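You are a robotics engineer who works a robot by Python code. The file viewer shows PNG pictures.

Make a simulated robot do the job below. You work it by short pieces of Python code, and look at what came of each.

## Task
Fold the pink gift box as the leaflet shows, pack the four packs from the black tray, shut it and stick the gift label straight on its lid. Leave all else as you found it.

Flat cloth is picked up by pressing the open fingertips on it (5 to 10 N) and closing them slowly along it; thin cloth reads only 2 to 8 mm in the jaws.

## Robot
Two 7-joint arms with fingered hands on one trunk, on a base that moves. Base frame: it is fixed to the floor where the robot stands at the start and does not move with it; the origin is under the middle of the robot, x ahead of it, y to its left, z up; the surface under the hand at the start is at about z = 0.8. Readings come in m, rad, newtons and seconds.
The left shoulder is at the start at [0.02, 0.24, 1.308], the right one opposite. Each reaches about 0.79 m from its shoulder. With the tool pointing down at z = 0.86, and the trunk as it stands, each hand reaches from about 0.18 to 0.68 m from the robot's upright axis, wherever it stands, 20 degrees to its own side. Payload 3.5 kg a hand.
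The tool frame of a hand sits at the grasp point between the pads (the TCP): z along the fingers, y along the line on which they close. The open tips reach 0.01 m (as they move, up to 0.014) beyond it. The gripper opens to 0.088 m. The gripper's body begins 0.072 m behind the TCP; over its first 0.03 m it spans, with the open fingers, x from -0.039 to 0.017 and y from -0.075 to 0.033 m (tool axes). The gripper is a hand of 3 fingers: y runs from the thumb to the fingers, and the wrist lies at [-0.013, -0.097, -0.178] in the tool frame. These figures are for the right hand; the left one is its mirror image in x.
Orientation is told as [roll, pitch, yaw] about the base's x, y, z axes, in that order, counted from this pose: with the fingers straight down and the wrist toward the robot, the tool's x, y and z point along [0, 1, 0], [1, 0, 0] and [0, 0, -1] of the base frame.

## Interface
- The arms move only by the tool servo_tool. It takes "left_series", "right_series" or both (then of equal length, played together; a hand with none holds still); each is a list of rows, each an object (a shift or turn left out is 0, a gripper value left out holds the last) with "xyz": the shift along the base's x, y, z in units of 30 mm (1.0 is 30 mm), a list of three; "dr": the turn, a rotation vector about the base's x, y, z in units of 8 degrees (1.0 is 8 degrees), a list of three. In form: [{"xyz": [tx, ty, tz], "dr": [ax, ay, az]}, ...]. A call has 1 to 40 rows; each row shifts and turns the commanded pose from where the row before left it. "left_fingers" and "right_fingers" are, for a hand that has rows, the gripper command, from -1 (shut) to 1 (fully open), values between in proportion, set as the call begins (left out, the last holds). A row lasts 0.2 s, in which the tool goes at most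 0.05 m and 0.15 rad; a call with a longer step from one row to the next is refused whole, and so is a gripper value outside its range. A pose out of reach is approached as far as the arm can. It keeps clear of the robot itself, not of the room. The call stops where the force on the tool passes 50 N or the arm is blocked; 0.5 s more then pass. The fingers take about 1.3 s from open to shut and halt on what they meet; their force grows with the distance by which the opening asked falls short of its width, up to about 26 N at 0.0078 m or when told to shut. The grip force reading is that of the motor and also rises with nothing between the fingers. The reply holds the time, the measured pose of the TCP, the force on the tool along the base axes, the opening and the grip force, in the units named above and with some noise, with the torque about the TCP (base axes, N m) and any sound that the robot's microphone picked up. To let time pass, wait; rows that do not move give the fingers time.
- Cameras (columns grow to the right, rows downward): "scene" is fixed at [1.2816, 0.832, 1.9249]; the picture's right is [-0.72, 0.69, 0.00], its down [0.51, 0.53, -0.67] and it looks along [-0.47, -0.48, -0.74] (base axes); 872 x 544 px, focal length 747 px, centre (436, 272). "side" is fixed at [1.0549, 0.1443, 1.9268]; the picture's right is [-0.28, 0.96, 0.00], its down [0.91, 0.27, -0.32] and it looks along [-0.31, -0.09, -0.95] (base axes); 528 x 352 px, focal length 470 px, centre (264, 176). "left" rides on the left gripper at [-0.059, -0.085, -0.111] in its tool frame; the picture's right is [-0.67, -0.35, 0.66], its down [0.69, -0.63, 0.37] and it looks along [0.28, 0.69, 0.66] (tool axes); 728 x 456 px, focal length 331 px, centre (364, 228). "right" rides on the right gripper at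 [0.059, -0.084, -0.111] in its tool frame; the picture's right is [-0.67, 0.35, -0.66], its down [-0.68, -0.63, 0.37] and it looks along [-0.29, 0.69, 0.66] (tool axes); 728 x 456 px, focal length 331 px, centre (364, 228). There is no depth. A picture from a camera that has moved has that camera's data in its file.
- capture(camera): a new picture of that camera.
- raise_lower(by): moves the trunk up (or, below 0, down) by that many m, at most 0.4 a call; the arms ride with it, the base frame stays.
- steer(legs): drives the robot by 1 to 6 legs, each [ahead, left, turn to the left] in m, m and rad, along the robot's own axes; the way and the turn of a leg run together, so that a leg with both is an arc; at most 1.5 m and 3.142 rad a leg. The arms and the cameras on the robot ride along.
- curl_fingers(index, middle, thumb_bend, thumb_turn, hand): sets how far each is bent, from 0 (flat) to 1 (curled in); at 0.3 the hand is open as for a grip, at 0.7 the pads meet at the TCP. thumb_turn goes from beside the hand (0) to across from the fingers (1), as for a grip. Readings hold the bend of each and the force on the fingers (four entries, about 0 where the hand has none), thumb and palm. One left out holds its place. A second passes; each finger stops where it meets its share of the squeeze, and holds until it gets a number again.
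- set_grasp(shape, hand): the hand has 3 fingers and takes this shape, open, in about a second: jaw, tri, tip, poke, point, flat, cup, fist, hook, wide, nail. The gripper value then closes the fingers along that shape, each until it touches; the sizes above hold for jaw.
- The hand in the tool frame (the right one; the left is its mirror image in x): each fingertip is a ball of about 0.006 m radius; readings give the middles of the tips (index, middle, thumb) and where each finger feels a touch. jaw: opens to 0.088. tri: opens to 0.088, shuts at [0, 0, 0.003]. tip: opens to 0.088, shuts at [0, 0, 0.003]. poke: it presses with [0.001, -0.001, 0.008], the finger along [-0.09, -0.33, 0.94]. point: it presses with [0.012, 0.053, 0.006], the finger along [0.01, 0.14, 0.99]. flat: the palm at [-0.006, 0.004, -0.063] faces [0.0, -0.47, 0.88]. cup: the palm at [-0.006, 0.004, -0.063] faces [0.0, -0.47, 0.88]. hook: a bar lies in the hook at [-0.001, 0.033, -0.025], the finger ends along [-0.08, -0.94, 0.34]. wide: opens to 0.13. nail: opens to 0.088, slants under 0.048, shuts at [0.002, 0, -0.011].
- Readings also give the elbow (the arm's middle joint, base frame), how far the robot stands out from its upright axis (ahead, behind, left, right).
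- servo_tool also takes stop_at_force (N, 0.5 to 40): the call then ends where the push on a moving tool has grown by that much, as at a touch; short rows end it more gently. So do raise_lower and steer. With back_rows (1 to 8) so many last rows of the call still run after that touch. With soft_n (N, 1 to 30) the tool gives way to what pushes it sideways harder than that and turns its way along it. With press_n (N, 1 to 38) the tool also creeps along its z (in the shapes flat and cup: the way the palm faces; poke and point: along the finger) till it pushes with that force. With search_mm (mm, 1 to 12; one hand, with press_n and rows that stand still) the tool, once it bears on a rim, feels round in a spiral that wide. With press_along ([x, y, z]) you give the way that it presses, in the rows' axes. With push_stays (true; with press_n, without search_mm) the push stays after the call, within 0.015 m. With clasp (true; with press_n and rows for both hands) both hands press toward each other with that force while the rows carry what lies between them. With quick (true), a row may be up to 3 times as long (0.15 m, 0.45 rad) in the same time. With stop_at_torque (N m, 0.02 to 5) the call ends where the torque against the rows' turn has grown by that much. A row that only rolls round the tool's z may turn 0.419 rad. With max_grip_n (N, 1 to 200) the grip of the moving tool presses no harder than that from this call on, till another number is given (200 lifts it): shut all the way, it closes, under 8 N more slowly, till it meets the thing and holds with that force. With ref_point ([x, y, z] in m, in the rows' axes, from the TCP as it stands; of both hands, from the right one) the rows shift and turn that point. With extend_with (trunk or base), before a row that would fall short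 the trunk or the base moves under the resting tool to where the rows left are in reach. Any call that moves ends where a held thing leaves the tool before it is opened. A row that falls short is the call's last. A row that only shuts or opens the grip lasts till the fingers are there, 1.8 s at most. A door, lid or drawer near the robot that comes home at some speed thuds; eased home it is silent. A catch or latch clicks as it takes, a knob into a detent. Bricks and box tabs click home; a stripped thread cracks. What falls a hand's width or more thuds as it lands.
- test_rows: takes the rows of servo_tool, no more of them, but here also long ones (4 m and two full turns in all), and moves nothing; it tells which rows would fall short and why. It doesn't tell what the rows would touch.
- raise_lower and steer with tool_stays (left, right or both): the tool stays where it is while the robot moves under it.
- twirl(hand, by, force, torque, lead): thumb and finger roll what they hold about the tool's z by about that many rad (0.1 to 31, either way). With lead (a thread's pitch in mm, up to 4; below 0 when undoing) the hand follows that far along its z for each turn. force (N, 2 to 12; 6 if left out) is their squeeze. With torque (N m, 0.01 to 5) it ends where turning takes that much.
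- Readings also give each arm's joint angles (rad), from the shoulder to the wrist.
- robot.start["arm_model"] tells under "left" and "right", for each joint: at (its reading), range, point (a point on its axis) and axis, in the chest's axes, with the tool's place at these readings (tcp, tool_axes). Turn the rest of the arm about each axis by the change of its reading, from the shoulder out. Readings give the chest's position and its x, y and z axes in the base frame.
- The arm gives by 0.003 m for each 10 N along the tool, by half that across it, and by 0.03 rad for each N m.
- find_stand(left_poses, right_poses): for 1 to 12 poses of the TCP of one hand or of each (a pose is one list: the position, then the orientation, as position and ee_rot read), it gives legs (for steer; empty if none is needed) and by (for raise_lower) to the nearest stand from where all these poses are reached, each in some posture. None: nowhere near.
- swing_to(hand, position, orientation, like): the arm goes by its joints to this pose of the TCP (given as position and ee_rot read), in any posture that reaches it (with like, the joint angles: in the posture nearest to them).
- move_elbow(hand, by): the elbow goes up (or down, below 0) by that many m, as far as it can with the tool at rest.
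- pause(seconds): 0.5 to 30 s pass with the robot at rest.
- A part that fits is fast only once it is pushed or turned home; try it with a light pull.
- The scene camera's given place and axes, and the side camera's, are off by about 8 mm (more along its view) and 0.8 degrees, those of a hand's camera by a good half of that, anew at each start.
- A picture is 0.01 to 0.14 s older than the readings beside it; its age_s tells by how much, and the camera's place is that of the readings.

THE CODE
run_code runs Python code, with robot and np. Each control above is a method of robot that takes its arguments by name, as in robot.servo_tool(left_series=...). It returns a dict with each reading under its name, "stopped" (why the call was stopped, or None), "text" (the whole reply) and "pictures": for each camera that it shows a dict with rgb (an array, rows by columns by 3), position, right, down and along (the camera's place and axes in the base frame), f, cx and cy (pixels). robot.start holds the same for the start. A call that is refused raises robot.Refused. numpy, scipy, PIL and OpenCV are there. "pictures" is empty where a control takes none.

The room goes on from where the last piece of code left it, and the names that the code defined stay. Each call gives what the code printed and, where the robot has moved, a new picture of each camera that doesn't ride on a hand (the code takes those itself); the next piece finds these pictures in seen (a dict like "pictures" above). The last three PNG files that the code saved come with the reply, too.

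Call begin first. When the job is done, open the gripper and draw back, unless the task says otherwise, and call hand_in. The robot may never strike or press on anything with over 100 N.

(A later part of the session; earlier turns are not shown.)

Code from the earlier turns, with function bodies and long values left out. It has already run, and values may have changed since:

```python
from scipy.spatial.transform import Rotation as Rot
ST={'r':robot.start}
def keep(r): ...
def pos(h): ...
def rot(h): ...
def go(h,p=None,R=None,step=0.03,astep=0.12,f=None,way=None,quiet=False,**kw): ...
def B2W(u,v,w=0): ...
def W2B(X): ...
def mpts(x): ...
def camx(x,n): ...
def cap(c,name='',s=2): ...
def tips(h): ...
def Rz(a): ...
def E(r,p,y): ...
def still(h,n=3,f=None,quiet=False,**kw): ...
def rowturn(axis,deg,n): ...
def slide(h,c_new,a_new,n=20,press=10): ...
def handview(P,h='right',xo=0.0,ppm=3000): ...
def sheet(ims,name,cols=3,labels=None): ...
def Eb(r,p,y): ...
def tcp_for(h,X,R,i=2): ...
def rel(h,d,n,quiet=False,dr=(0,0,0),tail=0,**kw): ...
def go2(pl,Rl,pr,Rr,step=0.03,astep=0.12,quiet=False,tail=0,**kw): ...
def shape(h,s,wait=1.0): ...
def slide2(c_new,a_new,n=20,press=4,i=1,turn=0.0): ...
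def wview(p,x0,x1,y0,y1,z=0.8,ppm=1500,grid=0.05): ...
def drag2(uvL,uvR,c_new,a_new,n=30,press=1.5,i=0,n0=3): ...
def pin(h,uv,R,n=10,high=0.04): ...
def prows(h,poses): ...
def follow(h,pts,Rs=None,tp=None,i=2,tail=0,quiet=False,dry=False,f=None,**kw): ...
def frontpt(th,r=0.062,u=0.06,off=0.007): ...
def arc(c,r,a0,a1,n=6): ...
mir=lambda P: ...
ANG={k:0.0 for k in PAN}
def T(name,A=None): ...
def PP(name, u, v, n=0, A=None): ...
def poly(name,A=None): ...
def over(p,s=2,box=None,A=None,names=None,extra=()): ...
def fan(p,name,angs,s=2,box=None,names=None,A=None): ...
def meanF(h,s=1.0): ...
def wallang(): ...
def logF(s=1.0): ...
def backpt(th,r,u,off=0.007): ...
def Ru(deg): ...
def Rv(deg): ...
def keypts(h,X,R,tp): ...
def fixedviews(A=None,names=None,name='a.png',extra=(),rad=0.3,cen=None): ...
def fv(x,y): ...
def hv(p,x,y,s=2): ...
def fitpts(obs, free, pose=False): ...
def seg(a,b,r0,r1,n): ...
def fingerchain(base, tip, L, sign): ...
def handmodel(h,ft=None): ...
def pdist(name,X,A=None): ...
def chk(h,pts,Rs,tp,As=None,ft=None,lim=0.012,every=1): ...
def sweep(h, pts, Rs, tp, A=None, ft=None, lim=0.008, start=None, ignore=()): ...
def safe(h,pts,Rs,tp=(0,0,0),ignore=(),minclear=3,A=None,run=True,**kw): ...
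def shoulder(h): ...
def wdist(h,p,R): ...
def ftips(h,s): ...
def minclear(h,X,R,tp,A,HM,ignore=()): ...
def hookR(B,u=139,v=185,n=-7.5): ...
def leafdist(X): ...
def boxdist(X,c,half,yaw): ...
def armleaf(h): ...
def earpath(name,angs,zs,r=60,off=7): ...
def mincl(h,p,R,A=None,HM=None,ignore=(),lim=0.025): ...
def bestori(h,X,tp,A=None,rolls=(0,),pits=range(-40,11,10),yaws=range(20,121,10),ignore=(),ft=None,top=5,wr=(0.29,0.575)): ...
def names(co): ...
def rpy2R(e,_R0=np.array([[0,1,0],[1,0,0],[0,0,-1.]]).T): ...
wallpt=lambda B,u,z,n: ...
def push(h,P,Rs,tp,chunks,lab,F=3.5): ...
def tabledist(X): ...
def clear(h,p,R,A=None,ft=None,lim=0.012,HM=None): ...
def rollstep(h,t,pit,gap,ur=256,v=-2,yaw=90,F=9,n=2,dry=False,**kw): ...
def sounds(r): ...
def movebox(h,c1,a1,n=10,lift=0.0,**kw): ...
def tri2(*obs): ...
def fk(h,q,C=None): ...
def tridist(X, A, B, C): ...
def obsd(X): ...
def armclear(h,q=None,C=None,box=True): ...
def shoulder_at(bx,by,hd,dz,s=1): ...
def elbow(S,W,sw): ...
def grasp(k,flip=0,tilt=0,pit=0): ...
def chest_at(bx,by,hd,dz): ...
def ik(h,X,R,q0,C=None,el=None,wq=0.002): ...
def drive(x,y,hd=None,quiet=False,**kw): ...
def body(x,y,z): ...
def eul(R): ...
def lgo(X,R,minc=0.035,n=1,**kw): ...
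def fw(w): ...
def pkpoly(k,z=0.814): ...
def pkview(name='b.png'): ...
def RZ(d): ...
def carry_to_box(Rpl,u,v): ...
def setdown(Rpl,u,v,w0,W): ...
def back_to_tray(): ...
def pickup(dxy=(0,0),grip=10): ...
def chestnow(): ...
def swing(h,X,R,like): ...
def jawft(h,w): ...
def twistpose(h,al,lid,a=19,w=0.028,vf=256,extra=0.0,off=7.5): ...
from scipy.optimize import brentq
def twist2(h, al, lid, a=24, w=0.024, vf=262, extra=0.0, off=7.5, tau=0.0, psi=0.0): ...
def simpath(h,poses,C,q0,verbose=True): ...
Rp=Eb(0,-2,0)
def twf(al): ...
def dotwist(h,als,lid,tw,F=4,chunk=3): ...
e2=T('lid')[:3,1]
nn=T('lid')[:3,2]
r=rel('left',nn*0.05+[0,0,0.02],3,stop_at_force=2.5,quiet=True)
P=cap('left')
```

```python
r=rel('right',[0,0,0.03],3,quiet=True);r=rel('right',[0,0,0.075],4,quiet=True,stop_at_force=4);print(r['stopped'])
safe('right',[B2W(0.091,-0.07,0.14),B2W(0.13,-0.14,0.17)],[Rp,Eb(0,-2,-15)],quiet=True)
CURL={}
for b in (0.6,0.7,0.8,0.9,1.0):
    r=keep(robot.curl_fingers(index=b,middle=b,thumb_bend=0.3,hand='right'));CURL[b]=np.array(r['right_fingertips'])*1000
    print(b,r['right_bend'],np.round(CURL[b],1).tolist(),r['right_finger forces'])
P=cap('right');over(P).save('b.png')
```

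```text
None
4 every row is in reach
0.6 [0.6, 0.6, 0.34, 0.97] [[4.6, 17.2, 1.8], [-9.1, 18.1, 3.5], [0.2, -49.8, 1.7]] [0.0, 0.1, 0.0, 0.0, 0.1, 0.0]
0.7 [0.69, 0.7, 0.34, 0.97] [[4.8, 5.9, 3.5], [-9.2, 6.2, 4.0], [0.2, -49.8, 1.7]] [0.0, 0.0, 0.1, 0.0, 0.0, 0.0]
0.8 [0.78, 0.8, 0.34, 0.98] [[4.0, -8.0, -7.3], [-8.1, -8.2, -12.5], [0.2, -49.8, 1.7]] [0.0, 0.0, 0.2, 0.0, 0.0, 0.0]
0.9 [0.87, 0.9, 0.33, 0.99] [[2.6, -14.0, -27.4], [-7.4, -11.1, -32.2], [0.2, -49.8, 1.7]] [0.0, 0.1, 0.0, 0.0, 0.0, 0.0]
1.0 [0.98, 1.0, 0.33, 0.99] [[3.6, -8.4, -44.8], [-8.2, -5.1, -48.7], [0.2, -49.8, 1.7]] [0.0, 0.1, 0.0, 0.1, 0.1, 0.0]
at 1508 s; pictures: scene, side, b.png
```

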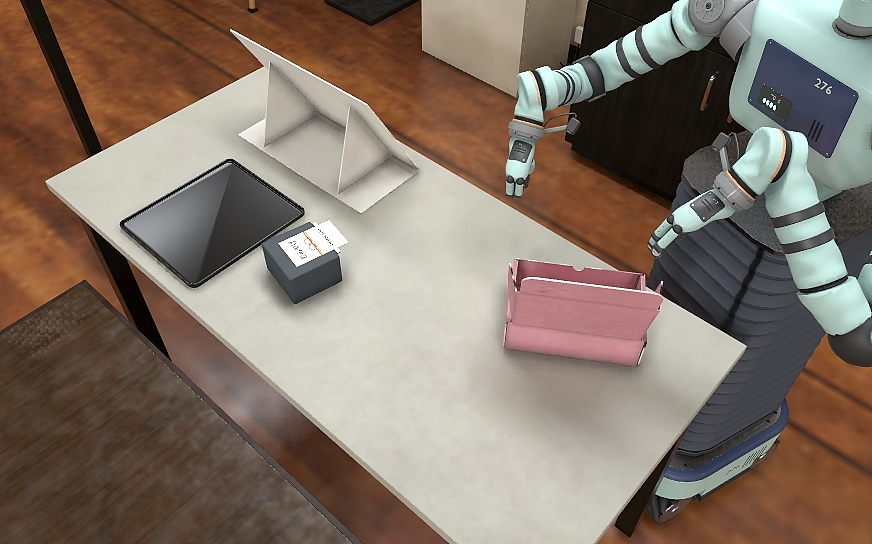

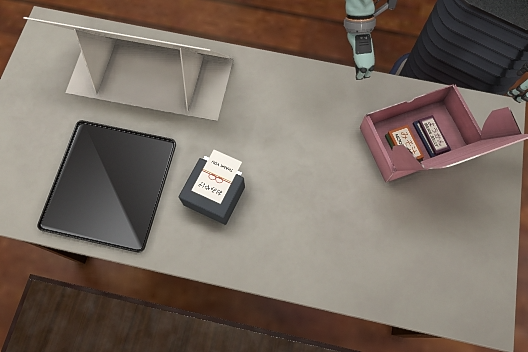

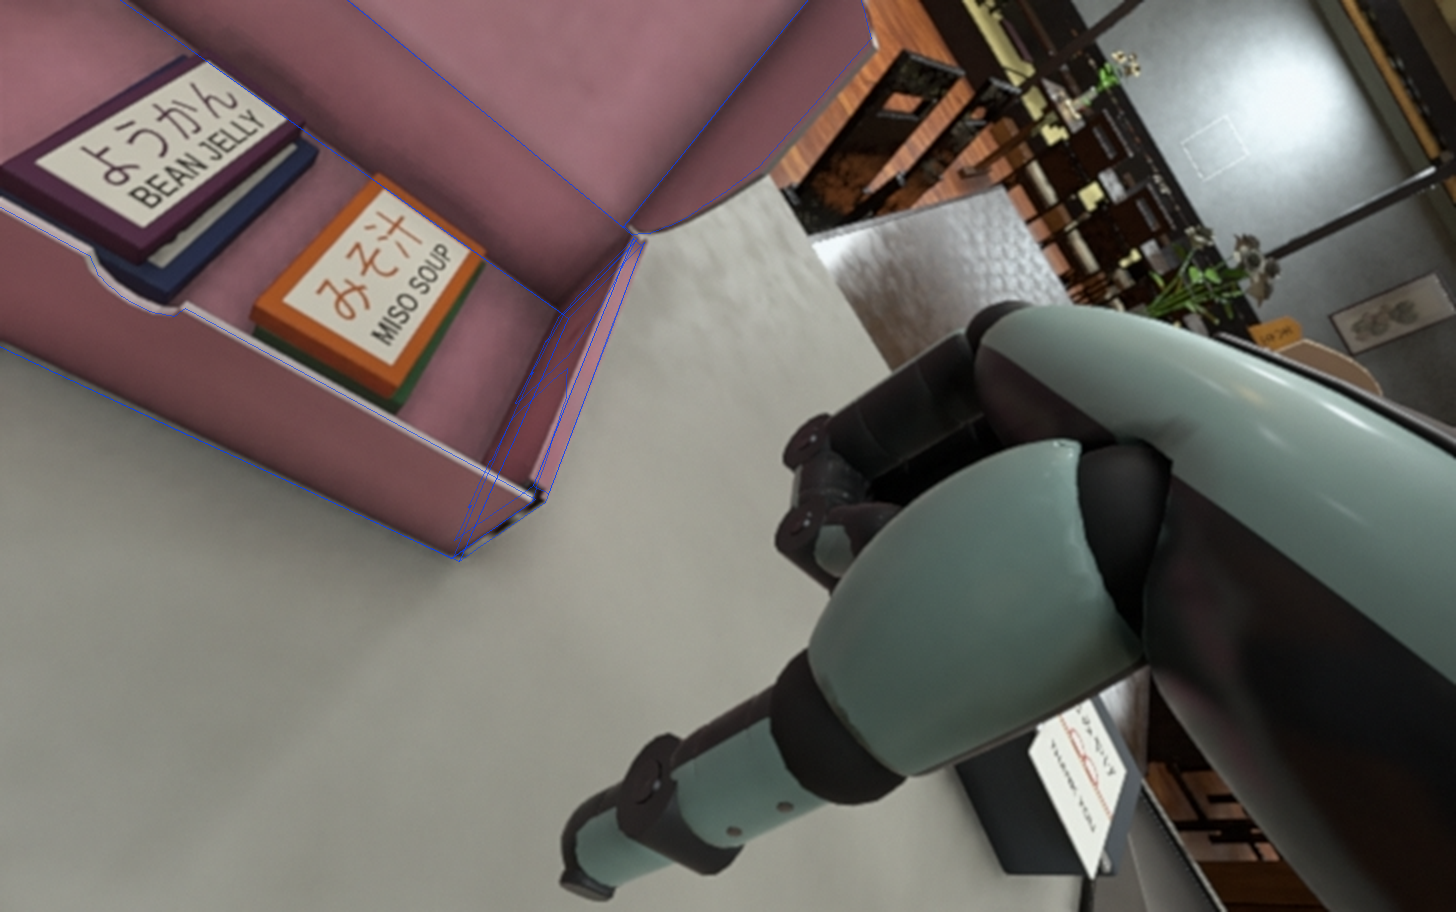

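```python
r=keep(robot.set_grasp(shape='jaw',hand='right'))
safe('right',[[0.36,0.10,1.0]],[E(0,-5,10)],quiet=True)
r=still('left',3,f=fw(0.038),quiet=True)
Rg=Eb(0,0,-90)
safe('left',[B2W(-0.125,0.0,0.22),B2W(-0.119,-0.02,0.15),B2W(-0.119,-0.02,0.10)],[Eb(0,0,-70),Rg,Rg])
r=safe('left',[B2W(-0.119,-0.02,0.043)],[Rg],stop_at_force=3,minclear=0)
assert not r['stopped']
r=still('left',6,f=-1,max_grip_n=18)
print(np.round(W2B(tips('left'))*1000,1).tolist())
assert 0.003<r['left_gripper_width']<0.016
movebox('left',[0.485,0.37,0.8],np.radians(-5),n=20)
fixedviews(name='a.png')
```

```text
3 every row is in reach
9 every row is in reach
left p [0.3921 0.466  0.8993] e [ -0.2   0.2 -53.1] F [-0.3, -0.2, 0.2] w 0.0377 ff [0.1, 0.0, 0.1, 0.1, 0.1, 0.0]
  >> stops so far: 1, the hardest at 52 N
t 1513.8 stopped None
   tips [[-93.4, -23.4, 95.4], [-93.2, -9.0, 96.6], [-144.0, -17.9, 96.0]]
2 every row is in reach
left p [0.3879 0.465  0.8419] e [ -0.2   0.2 -53.1] F [-0.2, -0.1, -0.7] w 0.0377 ff [0.0, 0.0, 0.0, 0.0, 0.1, 0.0]
  >> stops so far: 1, the hardest at 52 N
t 1516.4 stopped None
   tips [[-95.1, -27.3, 38.0], [-94.9, -12.9, 39.2], [-145.8, -21.9, 38.6]]
left p [0.3878 0.465  0.842 ] e [ -0.5   0.3 -53.1] F [-1.0, 0.5, -0.1] w 0.0012 ff [12.9, 4.4, 0.0, 0.0, 18.0, 0.0]
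  >> left_mean force: [0.11, 0.06, 0.06]
  >> left_touch: [[-0.0075, 0.002, 0.0043], [0.0099, 0.0011, 0.0031], [-0.0005, -0.0078, 0.0035]]
  >> right_mean force: [0.01, 0.07, -0.04]
  >> stops so far: 1, the hardest at 52 N
t 1518.8 stopped None
[[-115.0, -29.1, 37.7], [-114.0, -12.5, 38.8], [-131.1, -24.0, 39.0]]
Traceback (most recent call last):
  File "code178", line 10, in <module>
    assert 0.003<r['left_gripper_width']<0.016
           ^^^^^^^^^^^^^^^^^^^^^^^^^^^^^^^^^^^
AssertionError
at 1519 s; pictures: scene, side
```

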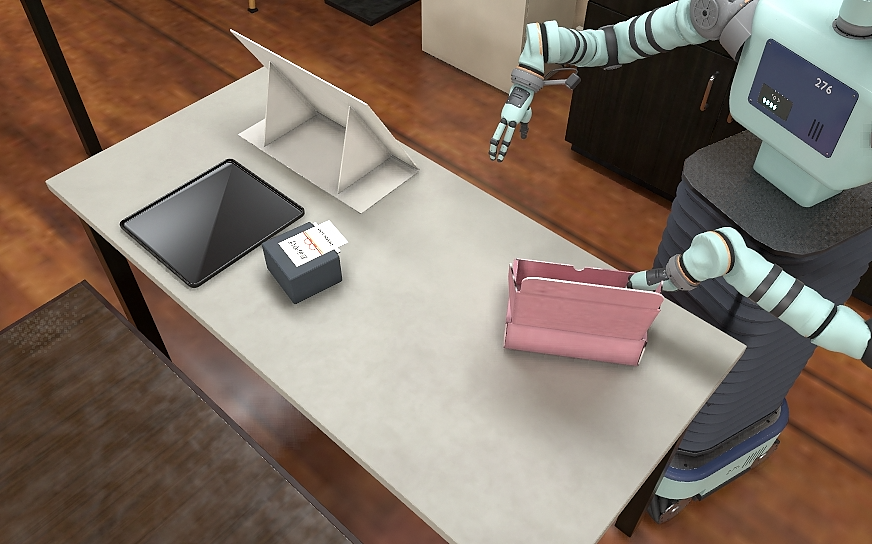

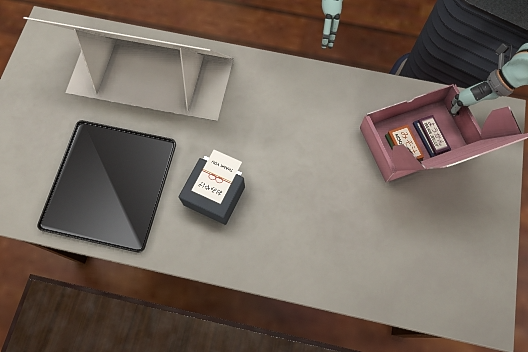

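```python
movebox('left',[0.485,0.37,0.8],np.radians(-5),n=20)
fixedviews(name='a.png')
```

```text
20 every row is in reach
left p [0.4751 0.4904 0.8442] e [ -0.2  -0.1 -95. ] F [0.0, -0.5, -0.7] w 0.0013 ff [15.6, 2.9, 0.1, 0.0, 18.8, 0.0]
  >> left_mean force: [0.53, 0.27, -0.64]
  >> left_touch: [[-0.0053, 0.0036, 0.0041], [0.0089, 0.0002, 0.0019], [-0.0011, -0.0074, 0.0021]]
  >> right_mean force: [0.27, -0.37, -0.14]
  >> stops so far: 1, the hardest at 52 N
t 1523.2 stopped None
   tips [[-87.4, 56.0, 39.9], [-79.0, 67.8, 42.2], [-97.4, 68.9, 41.1]]
at 1523 s; pictures: scene, side, a.png
```

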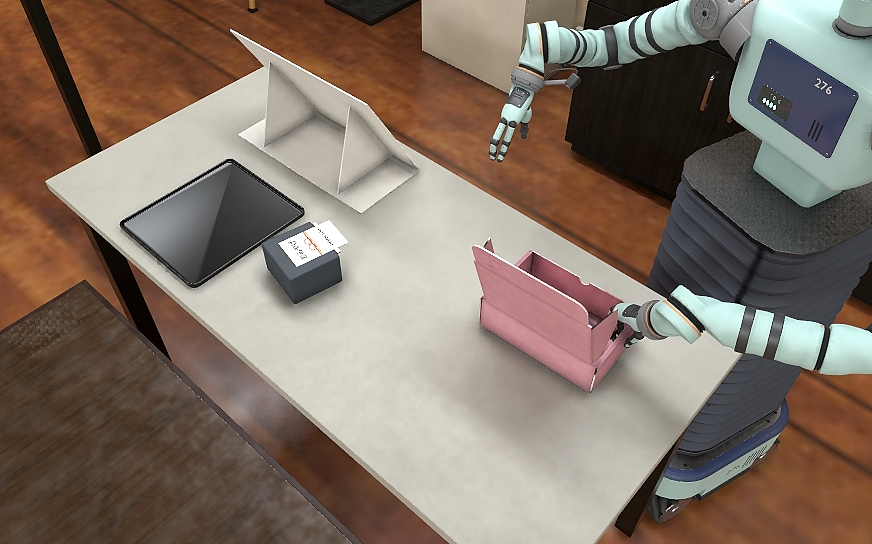

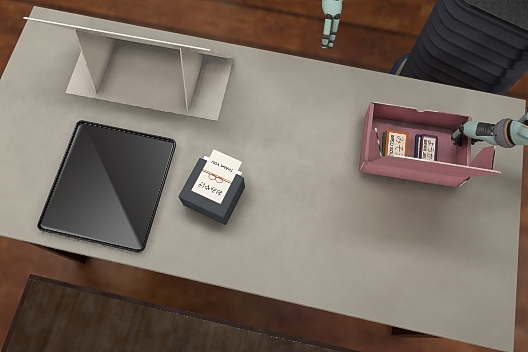

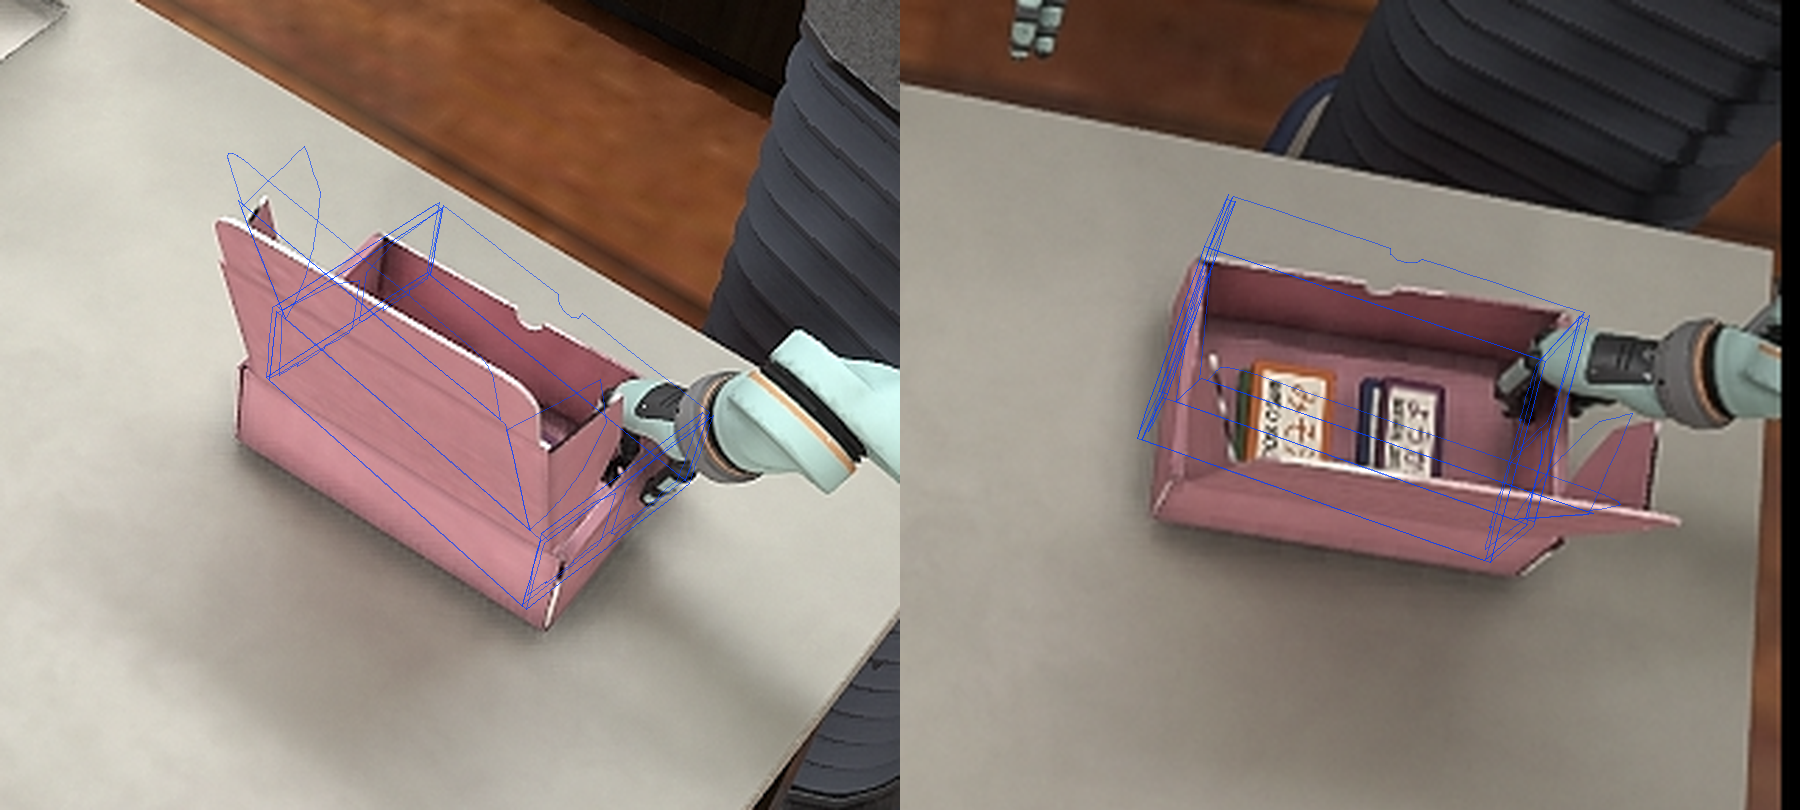

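```python
fitpts([('base',-124.5,79.5,fv(545,630)),('base',124.5,79.5,fv(238,441)),('F',121,-152.5,fv(383,235)),('F',-121,-152.5,fv(1567,314)),('F',121,-152.5,fv(1199,259)),('base',124.5,79.5,fv(1154,516)),('base',-124.5,79.5,fv(1520,575))],[],pose=True)
movebox('left',[0.445,0.37,0.8],np.radians(3.0),n=12)
r=still('left',5,f=fw(0.036),max_grip_n=200,quiet=True)
r=rel('left',[0,0,0.06],5,stop_at_force=3,quiet=True);print(r['stopped'])
safe('left',[B2W(-0.14,-0.06,0.14),B2W(-0.17,-0.11,0.16)],[Eb(0,0,-80),Eb(0,-20,-30)],quiet=True)
P=cap('left');over(P).save('b.png');fixedviews(name='a.png')
```

```text
{} [0.5136 0.3752 0.8   ] 6.654024388616543 res mm [ 3.   1.6 -1.3 -2.9 -0.6  0.2 -0.4  0.   1.5  0.5 -2.2  0.6  0.3 -0. ]
12 every row is in reach
left p [0.4132 0.4886 0.8439] e [ -0.2  -0.1 -98.4] F [-0.1, 0.9, -0.5] w 0.001 ff [14.5, 3.5, 0.1, 0.0, 18.5, 0.2]
  >> left_mean force: [0.61, 0.26, -0.42]
  >> left_touch: [[-0.0051, 0.0034, 0.0041], [0.0077, 0.0011, 0.0032], [0.001, -0.0068, 0.0029]]
  >> right_mean force: [0.02, 0.1, 0.08]
  >> stops so far: 1, the hardest at 52 N
t 1526.1 stopped None
   tips [[-120.6, -92.1, 39.6], [-117.1, -78.4, 40.3], [-134.9, -83.8, 41.2]]
None
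10 left hand would fall short: row 7, 8, 9, 10 (row 7: joint 4 at its end (1 is at the shoulder); short by 0.007 m and 0.105 rad; the last pose is in reach with the trunk moved by 0.05 m; with extend_with the robot looks for a place from which the rows are in reach)
Traceback (most recent call last):
  File "code180", line 5, in <module>
    safe('left',[B2W(-0.14,-0.06,0.14),B2W(-0.17,-0.11,0.16)],[Eb(0,0,-80),Eb(0,-20,-30)],quiet=True)
    ~~~~^^^^^^^^^^^^^^^^^^^^^^^^^^^^^^^^^^^^^^^^^^^^^^^^^^^^^^^^^^^^^^^^^^^^^^^^^^^^^^^^^^^^^^^^^^^^^
  File "code60", line 25, in safe
    if not follow(h,pts,Rs,tp=tp,dry=True): raise RuntimeError('out of reach')
                                            ^^^^^^^^^^^^^^^^^^^^^^^^^^^^^^^^^^
RuntimeError: out of reach
at 1531 s; pictures: scene, side
```

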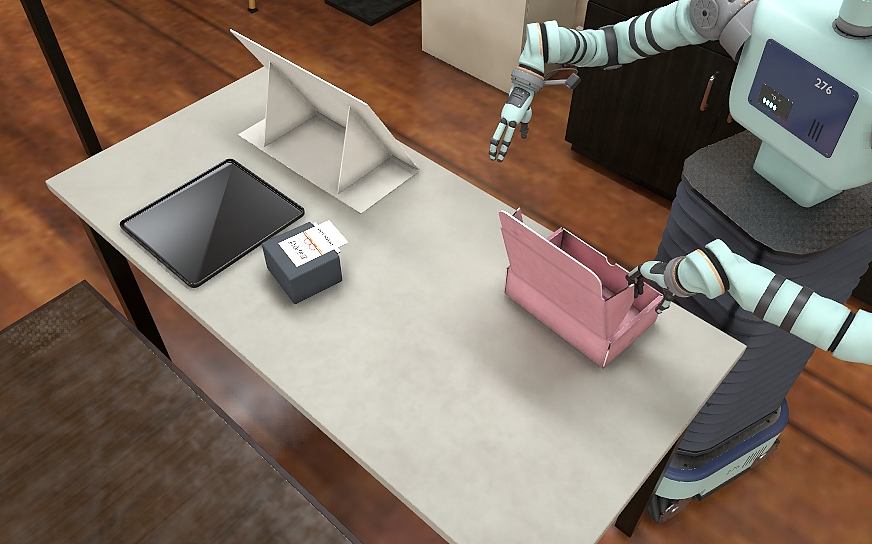

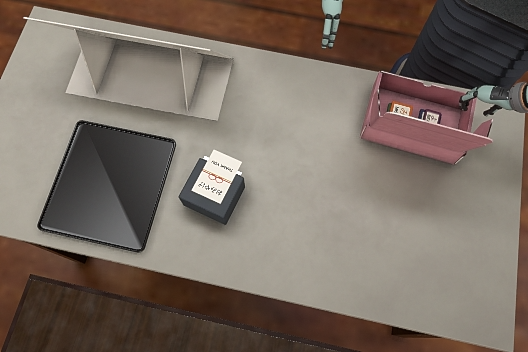

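```python
safe('left',[B2W(-0.125,-0.03,0.14),B2W(-0.19,-0.03,0.15)],[rot('left'),Eb(0,0,-70)],quiet=True)
drive(-0.04,0.39,np.radians(3.6))
print(pos('left'),pos('right'))
P=cap('left');over(P).save('b.png');fixedviews(name='a.png')
```

```text
5 every row is in reach
base [-0.0379, 0.3847, 0.071] stopped None stands out [0.482, 0.26, 0.54, 0.545] []
[0.2959 0.5305 0.9528] [0.4022 0.0826 0.9955]
at 1536 s; pictures: scene, side, b.png, a.png
```

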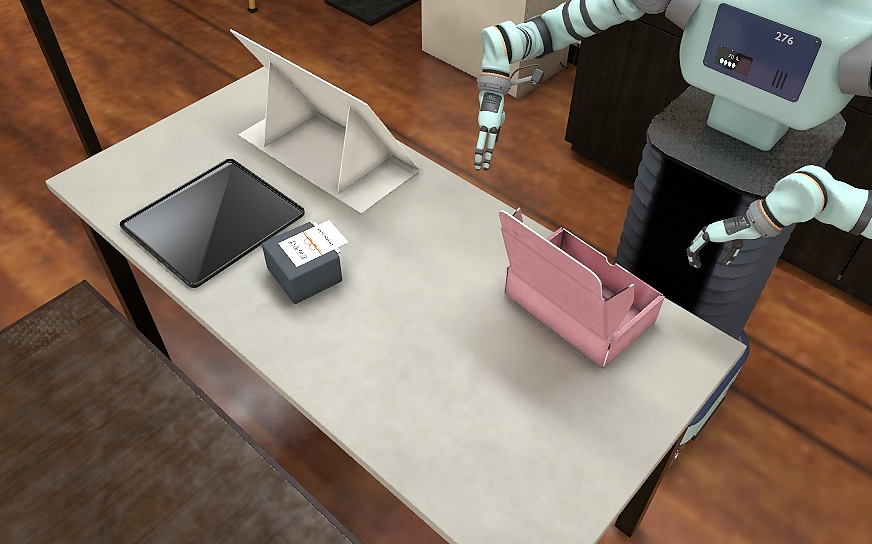

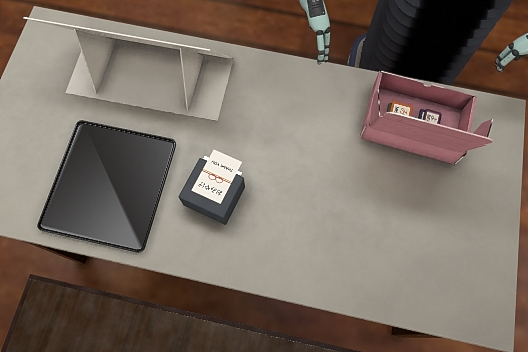

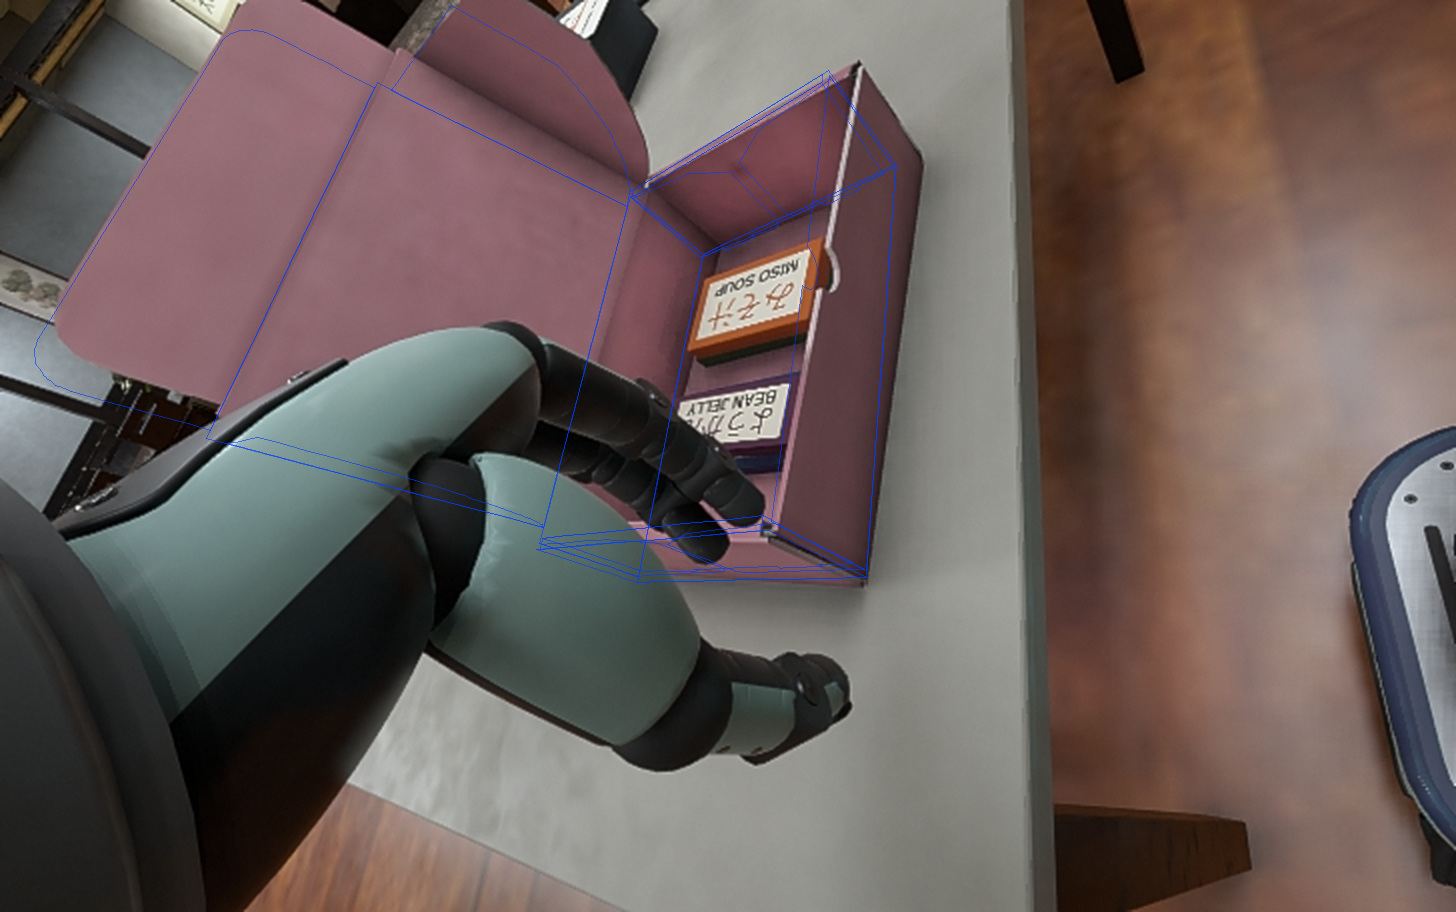

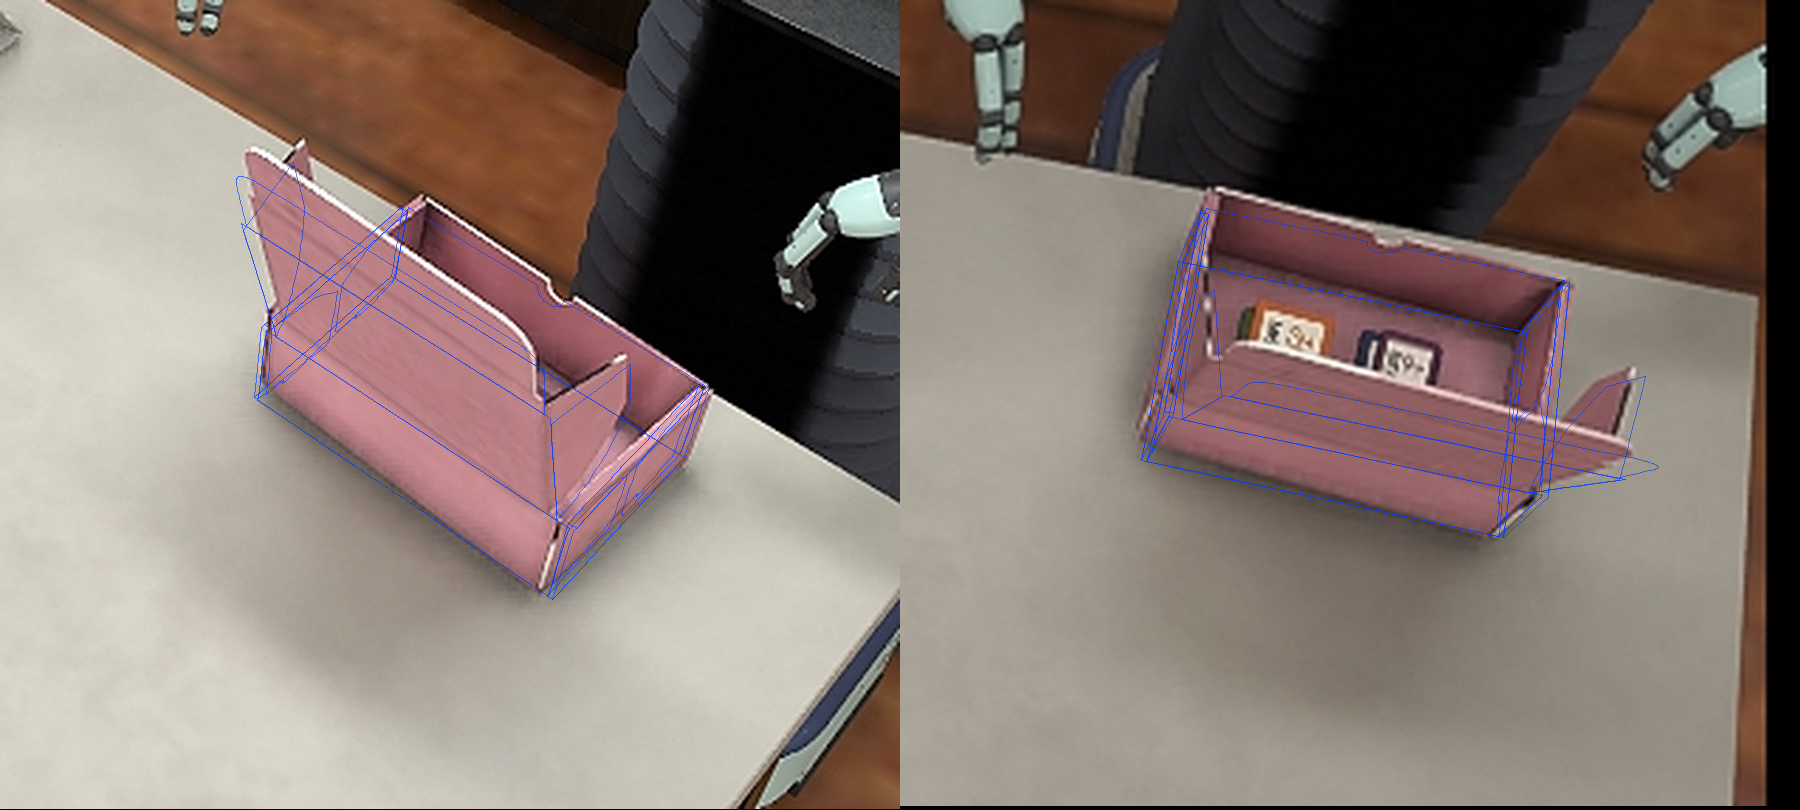

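```python
fitpts([('base',-124.5,79.5,fv(541,591)),('base',124.5,79.5,fv(259,388)),('F',121,-152.5,fv(423,199)),('F',-121,-152.5,fv(708,387)),('F',-121,-152.5,fv(1566,282)),('F',121,-152.5,fv(1211,188)),('base',124.5,79.5,fv(1140,438)),('base',-124.5,79.5,fv(1491,535)),
 ('fL',-176.5,279,fv(625,355)),('fL',-176.5,279,fv(1633,369)),('fR',176.5,279,fv(303,141)),('lid',-112,308,fv(541,397)),('lid',112,308,fv(1212,358)),('tuck',104,368,fv(247,152)),('tuck',-104,368,fv(1631,448)),
 ('F',121,-152.5,hv(P,859,64)),('base',124.5,-79.5,hv(P,923,158)),('base',-124.5,-79.5,hv(P,866,585)),('F',-121,-152.5,hv(P,771,533)),('lid',112,308,hv(P,399,49))],['lid','fL','fR','tuck'],pose=True)
for tb in (0.4,0.5,0.55):
    r=keep(robot.curl_fingers(index=0.89,middle=0.87,thumb_bend=tb,thumb_turn=1.0,hand='right'));print(tb,r['right_bend'],np.round(np.array(r['right_fingertips'])*1000,1).tolist(),r['right_finger forces'])
FTK=np.array(r['right_fingertips'])
P=cap('right');over(P).save('b.png')
```

```text
{'lid': -18.1, 'fL': 82.2, 'fR': 74.9, 'tuck': -0.5} [0.4372 0.367  0.8   ] -0.7282135249460271 res mm [ 0.9  0.9  1.1 -6.3  1.1 -0.4 -0.   0.2  1.5 -0.2  2.   1.4 -3.6 -0.8  0.6 -0.   0.2 -0.4  0.8 -1.6  0.1 -0.2 -0.1  1.8 -0.3  0.1 -1.4 -1.8  2.5
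  1.  -2.1 -0.  -1.2 -0.9 -0.4 -1.1 -0.2 -2.1 -2.7 -0.2]
0.4 [0.7, 0.75, 0.42, 0.99] [[5.1, 4.9, 3.3], [-8.1, 0.1, -6.9], [-0.4, -39.7, 1.7]] [0.1, 0.1, 0.1, 0.0, 0.0, 0.0]
0.5 [0.81, 0.87, 0.55, 1.0] [[3.6, -11.3, -12.8], [-7.3, -12.5, -27.2], [0.0, -28.8, 1.5]] [0.0, 0.0, 0.1, 0.0, 0.1, 0.0]
0.55 [0.88, 0.87, 0.42, 1.0] [[2.8, -14.1, -29.3], [-7.3, -12.5, -27.2], [-0.2, -23.8, 1.6]] [0.0, 0.0, 0.1, 0.1, 0.0, 0.1]
at 1539 s; pictures: scene, side, b.png
```

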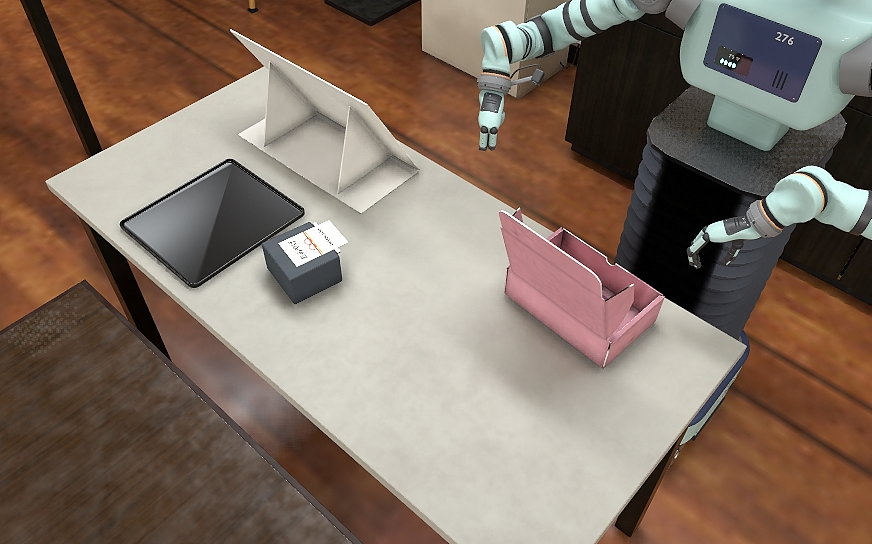

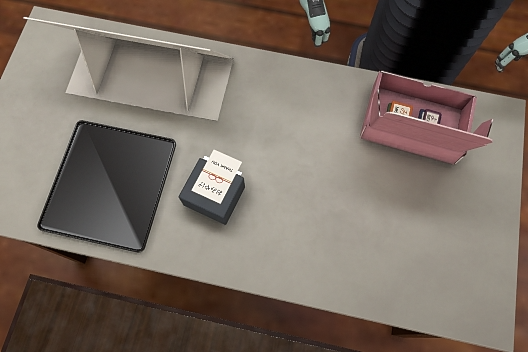

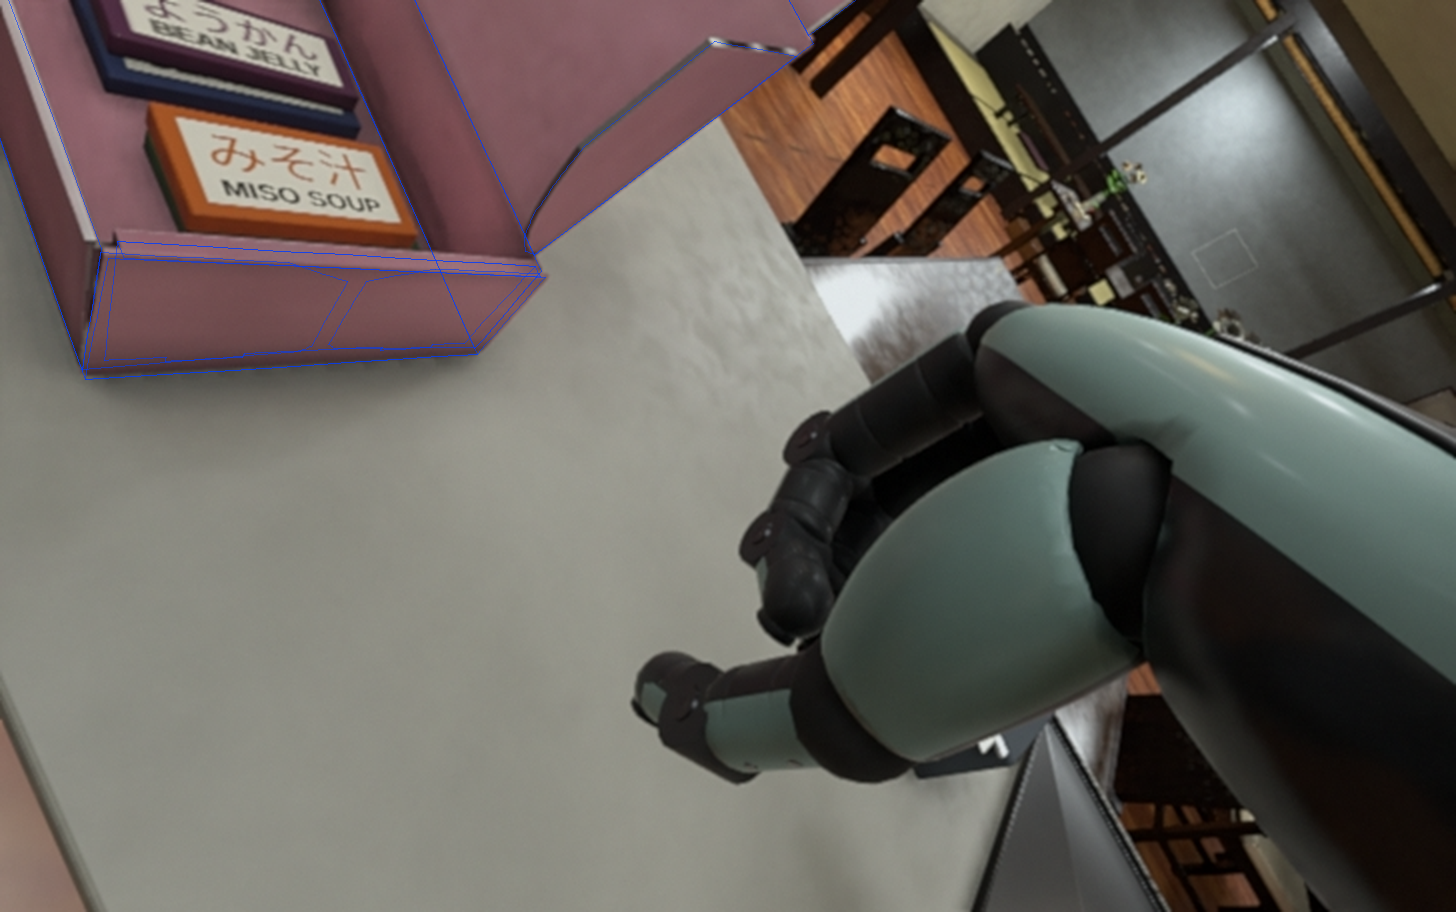

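```python
def tuckpose(be,lid,ft=None,u0=45,aF=55,extra=0.0,off=7.5,psi=0.0):
    ft=FTK if ft is None else ft;A={'tuck':be,'lid':lid};M=T('tuck',A);eu,e1,n=M[:3,0],M[:3,1],M[:3,2]
    def Rd(d):
        y=-n*np.cos(d)-e1*np.sin(d)*-1;z=-e1*np.cos(d)-n*np.sin(d)
        return Rot.from_rotvec(n*np.radians(psi)).as_matrix()@np.array([np.cross(y,z),y,z]).T
    f=lambda d:min((Rd(d)@(ft[2]-ft[k]))@n for k in (0,1))*1000-(2*off+extra)
    d=brentq(f,-1.0,0.9) if f(-1.0)*f(0.9)<0 else None
    R=Rd(d);k=int(np.argmax([(R@ft[k])@n for k in (0,1)]))
    p=PP('tuck',u0,308+aF,-off-extra/2,A)-R@ft[k]
    loc=(np.linalg.inv(M)@np.c_[ft@R.T+p,np.ones(3)].T).T[:,:3]*1000;loc[:,1]-=308
    return p,R,A,np.degrees(d),loc
for be in (0,30,60,80,104):
    p,R,A,d,loc=tuckpose(be,-20)
    print(be,round(d,1),np.round(loc).tolist() if be==0 else '',np.round(np.degrees(eul(R))),np.round(W2B(p+R@[-0.013,-0.097,-0.178])*1000),round(wdist('right',p,R),3),clear('right',p,R,A,FTK,lim=0.008))
```

```text
0 -10.2 [[45.0, 55.0, -7.0], [55.0, 53.0, -9.0], [48.0, 26.0, 8.0]] [-0. 30. -1.] [ 61. 158. 440.] 0.604 ['index-tuck:1', 'middle-tuck:2', 'thumbbase-tuck:3', 'thumb-tuck:1']
30 -10.2  [ 0. -0. -1.] [ 61.  44. 424.] 0.496 ['index-tuck:1', 'middle-tuck:2', 'thumbbase-tuck:3', 'thumb-tuck:1']
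60 -10.2  [ -0. -30.  -1.] [ 61. -46. 354.] 0.42 ['index-tuck:1', 'middle-tuck:2', 'thumbbase-tuck:3', 'thumb-tuck:1']
80 -10.2  [ -0. -50.  -1.] [ 61. -81. 285.] 0.409 ['index-tuck:1', 'middle-tuck:2', 'thumbbase-tuck:3', 'thumb-tuck:1']
104 -10.2  [ -0. -74.  -1.] [ 61. -89. 194.] 0.445 ['index-tuck:1', 'middle-tuck:2', 'thumbbase-tuck:3', 'thumb-tuck:1']
at 1539 s; pictures: none, as the robot has not moved
```

```python
posesT=[tuckpose(be,-19)[:2] for be in (104,80,60,30,0)]
q0=ST['r']['right_joint angles'];print(q0)
for st in [(0.02,0.39,0,-0.07),(0.03,0.39,0,0.03),(0.05,0.42,0,0.03)]:
    C=chest_at(st[0],st[1],np.radians(st[2]),st[3]);print(st)
    simpath('right',posesT[::-1],C,[0.9,0.3,-0.3,1.3,1.0,-2.0,0.8])
    print('   left pin');simpath('left',[(B2W(-0.091,0,0.01),Eb(0,-2,0))],C,[0.3,0.65,-0.17,1.8,1.19,-1.91,1.03])
```

```text
[0.108, 0.855, 0.148, 2.121, 1.506, -1.6, 0.436]
(0.02, 0.39, 0, -0.07)
     [ 1.2   0.07 -0.1   1.03  1.25 -2.52  1.43] 0.0001 [0.35 0.2  1.13] (0.049, 'box')
     [ 0.9   0.18 -0.36  1.67  0.93 -2.21  1.4 ] 0.0 [0.31 0.15 1.06] (0.067, 'box')
     [ 0.74  0.41 -0.7   1.99  0.35 -1.76  1.51] 0.0 [0.27 0.07 1.03] (0.095, 'box')
     [ 0.68  0.52 -0.93  2.01 -0.17 -1.56  1.75] 0.0 [0.25 0.04 1.03] (0.077, 'box')
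     [ 0.68  0.54 -1.16  1.82 -0.75 -1.59  2.19] 0.0 [0.25 0.04 1.02] (0.062, 'box')
   left pin
     [ 0.3   0.28 -0.75  1.82  0.32 -1.59  1.36] 0.0001 [0.15 0.69 0.95] (0.016, 'box')
(0.03, 0.39, 0, 0.03)
     [ 1.07  0.07 -0.28  0.79  1.01 -1.98  1.1 ] 0.0 [0.32 0.19 1.22] (0.049, 'box')
     [ 0.7   0.18 -0.47  1.51  0.66 -1.78  1.22] 0.0 [0.26 0.14 1.13] (0.067, 'box')
     [ 0.51  0.34 -0.76  1.76  0.01 -1.38  1.46] 0.0 [0.21 0.08 1.1 ] (0.095, 'box')
     [ 0.46  0.4  -0.95  1.71 -0.55 -1.26  1.84] 0.0 [0.2  0.07 1.09] (0.077, 'box')
     [ 0.48  0.36 -1.13  1.4  -1.08 -1.46  2.45] 0.0001 [0.2  0.08 1.09] (0.062, 'box')
   left pin
     [ 0.26  0.22 -0.84  1.4   0.09 -1.17  1.35] 0.0001 [0.14 0.67 1.05] (0.016, 'box')
(0.05, 0.42, 0, 0.03)
     [ 0.93  0.11 -0.23  1.03  1.07 -2.16  1.18] 0.0 [0.33 0.2  1.18] (0.049, 'box')
     [ 0.62  0.23 -0.44  1.65  0.7  -1.84  1.22] 0.0 [0.27 0.14 1.11] (0.067, 'box')
     [ 0.42  0.41 -0.73  1.88  0.02 -1.38  1.42] 0.0001 [0.21 0.09 1.09] (0.095, 'box')
     [ 0.36  0.47 -0.91  1.82 -0.58 -1.22  1.81] 0.0 [0.19 0.07 1.09] (0.077, 'box')
     [ 0.39  0.44 -1.09  1.52 -1.13 -1.43  2.43] 0.0001 [0.19 0.08 1.08] (0.062, 'box')
   left pin
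     [ 0.26  0.18 -0.91  1.41  0.06 -1.23  1.45] 0.0001 [0.16 0.69 1.05] (0.016, 'box')
at 1539 s; pictures: none, as the robot has not moved
```

```python
r=keep(robot.raise_lower(by=0.03));drive(0.03,0.39,0.0)
r=still('left',4,f=1,quiet=True)
Rp=Eb(0,-2,0)
safe('left',[B2W(-0.12,-0.03,0.16),B2W(-0.091,-0.006,0.11)],[Eb(0,-2,-20),Rp],quiet=True)
r=safe('left',[B2W(-0.091,-0.003,0.022)],[Rp],stop_at_force=3,quiet=True);print(r['stopped']);assert not r['stopped']
r=go('left',pos('left')-[0,0,0.03],step=0.003,stop_at_force=2,quiet=True);print(r['stopped'],np.round(W2B(tips('left'))*1000,1).tolist())
r=still('left',4,press_n=16,push_stays=True,press_along=[0,0,-1])
r=keep(robot.curl_fingers(thumb_bend=0.36,hand='right'));print(r['right_fingertips'])
p,R,A,d,loc=tuckpose(0,ANG['lid']);M=T('tuck',A);e1,n=M[:3,1],M[:3,2]
pe=p-n*0.007
safe('right',[B2W(0.16,0.02,0.33),pe+e1*0.075+n*0.03,pe+e1*0.06],[Eb(0,10,5),R,R])
print(ST['r']['right_joint angles'])
P=cap('right');over(P).save('b.png');fixedviews(name='a.png',cen=B2W(0,0.08,0.15))
```

```text
base [0.0287, 0.3952, 0.002] stopped None stands out [0.454, 0.254, 0.538, 0.604] []
7 every row is in reach
2 every row is in reach
None
stopped in row 5 (left hand): the force on the tool changed by as much as was asked; the commanded pose now lies on the row's line, as far along as the tool got [[-85.4, 47.6, 10.4], [-100.4, 47.0, 8.5], [-90.8, -53.5, 7.3]]
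left p [0.4339 0.4591 0.8101] e [-0.3 -1.7 -0.9] F [-1.9, 1.8, 16.4] w 0.0793 ff [0.1, 4.6, 0.1, 0.0, 11.8, 0.1]
  >> left_mean force: [-0.57, 1.45, 13.48]
  >> left_still pressing with: 16
  >> left_touch: [-, [0.0085, 0.0525, 0.0084], [-0.0018, -0.0551, 0.0066]]
  >> right_mean force: [0.14, -0.14, 0.07]
  >> stops so far: 1, the hardest at 52 N
t 1556.6 stopped None
[[0.0029, -0.0137, -0.0291], [-0.0073, -0.0125, -0.0272], [0.0002, -0.0443, 0.002]]
10 every row is in reach
right p [0.6098 0.316  1.0956] e [-0.1 27.7 -0.7] F [-0.2, -0.3, -0.7] w 0.0296 ff [0.0, 0.0, 0.0, 0.0, 0.1, 0.1]
  >> left_still pressing with: 16
  >> left_touch: [-, [0.0088, 0.0531, 0.0089], [-0.0035, -0.0554, 0.006]]
  >> stops so far: 1, the hardest at 52 N
t 1563.2 stopped None
   tips [[45.9, 174.7, 327.7], [56.1, 174.9, 325.5], [48.9, 133.0, 313.5]]
[1.457, 0.41, -0.948, 0.876, 1.826, -1.967, 1.342]
at 1565 s; pictures: scene, side, b.png, a.png
```

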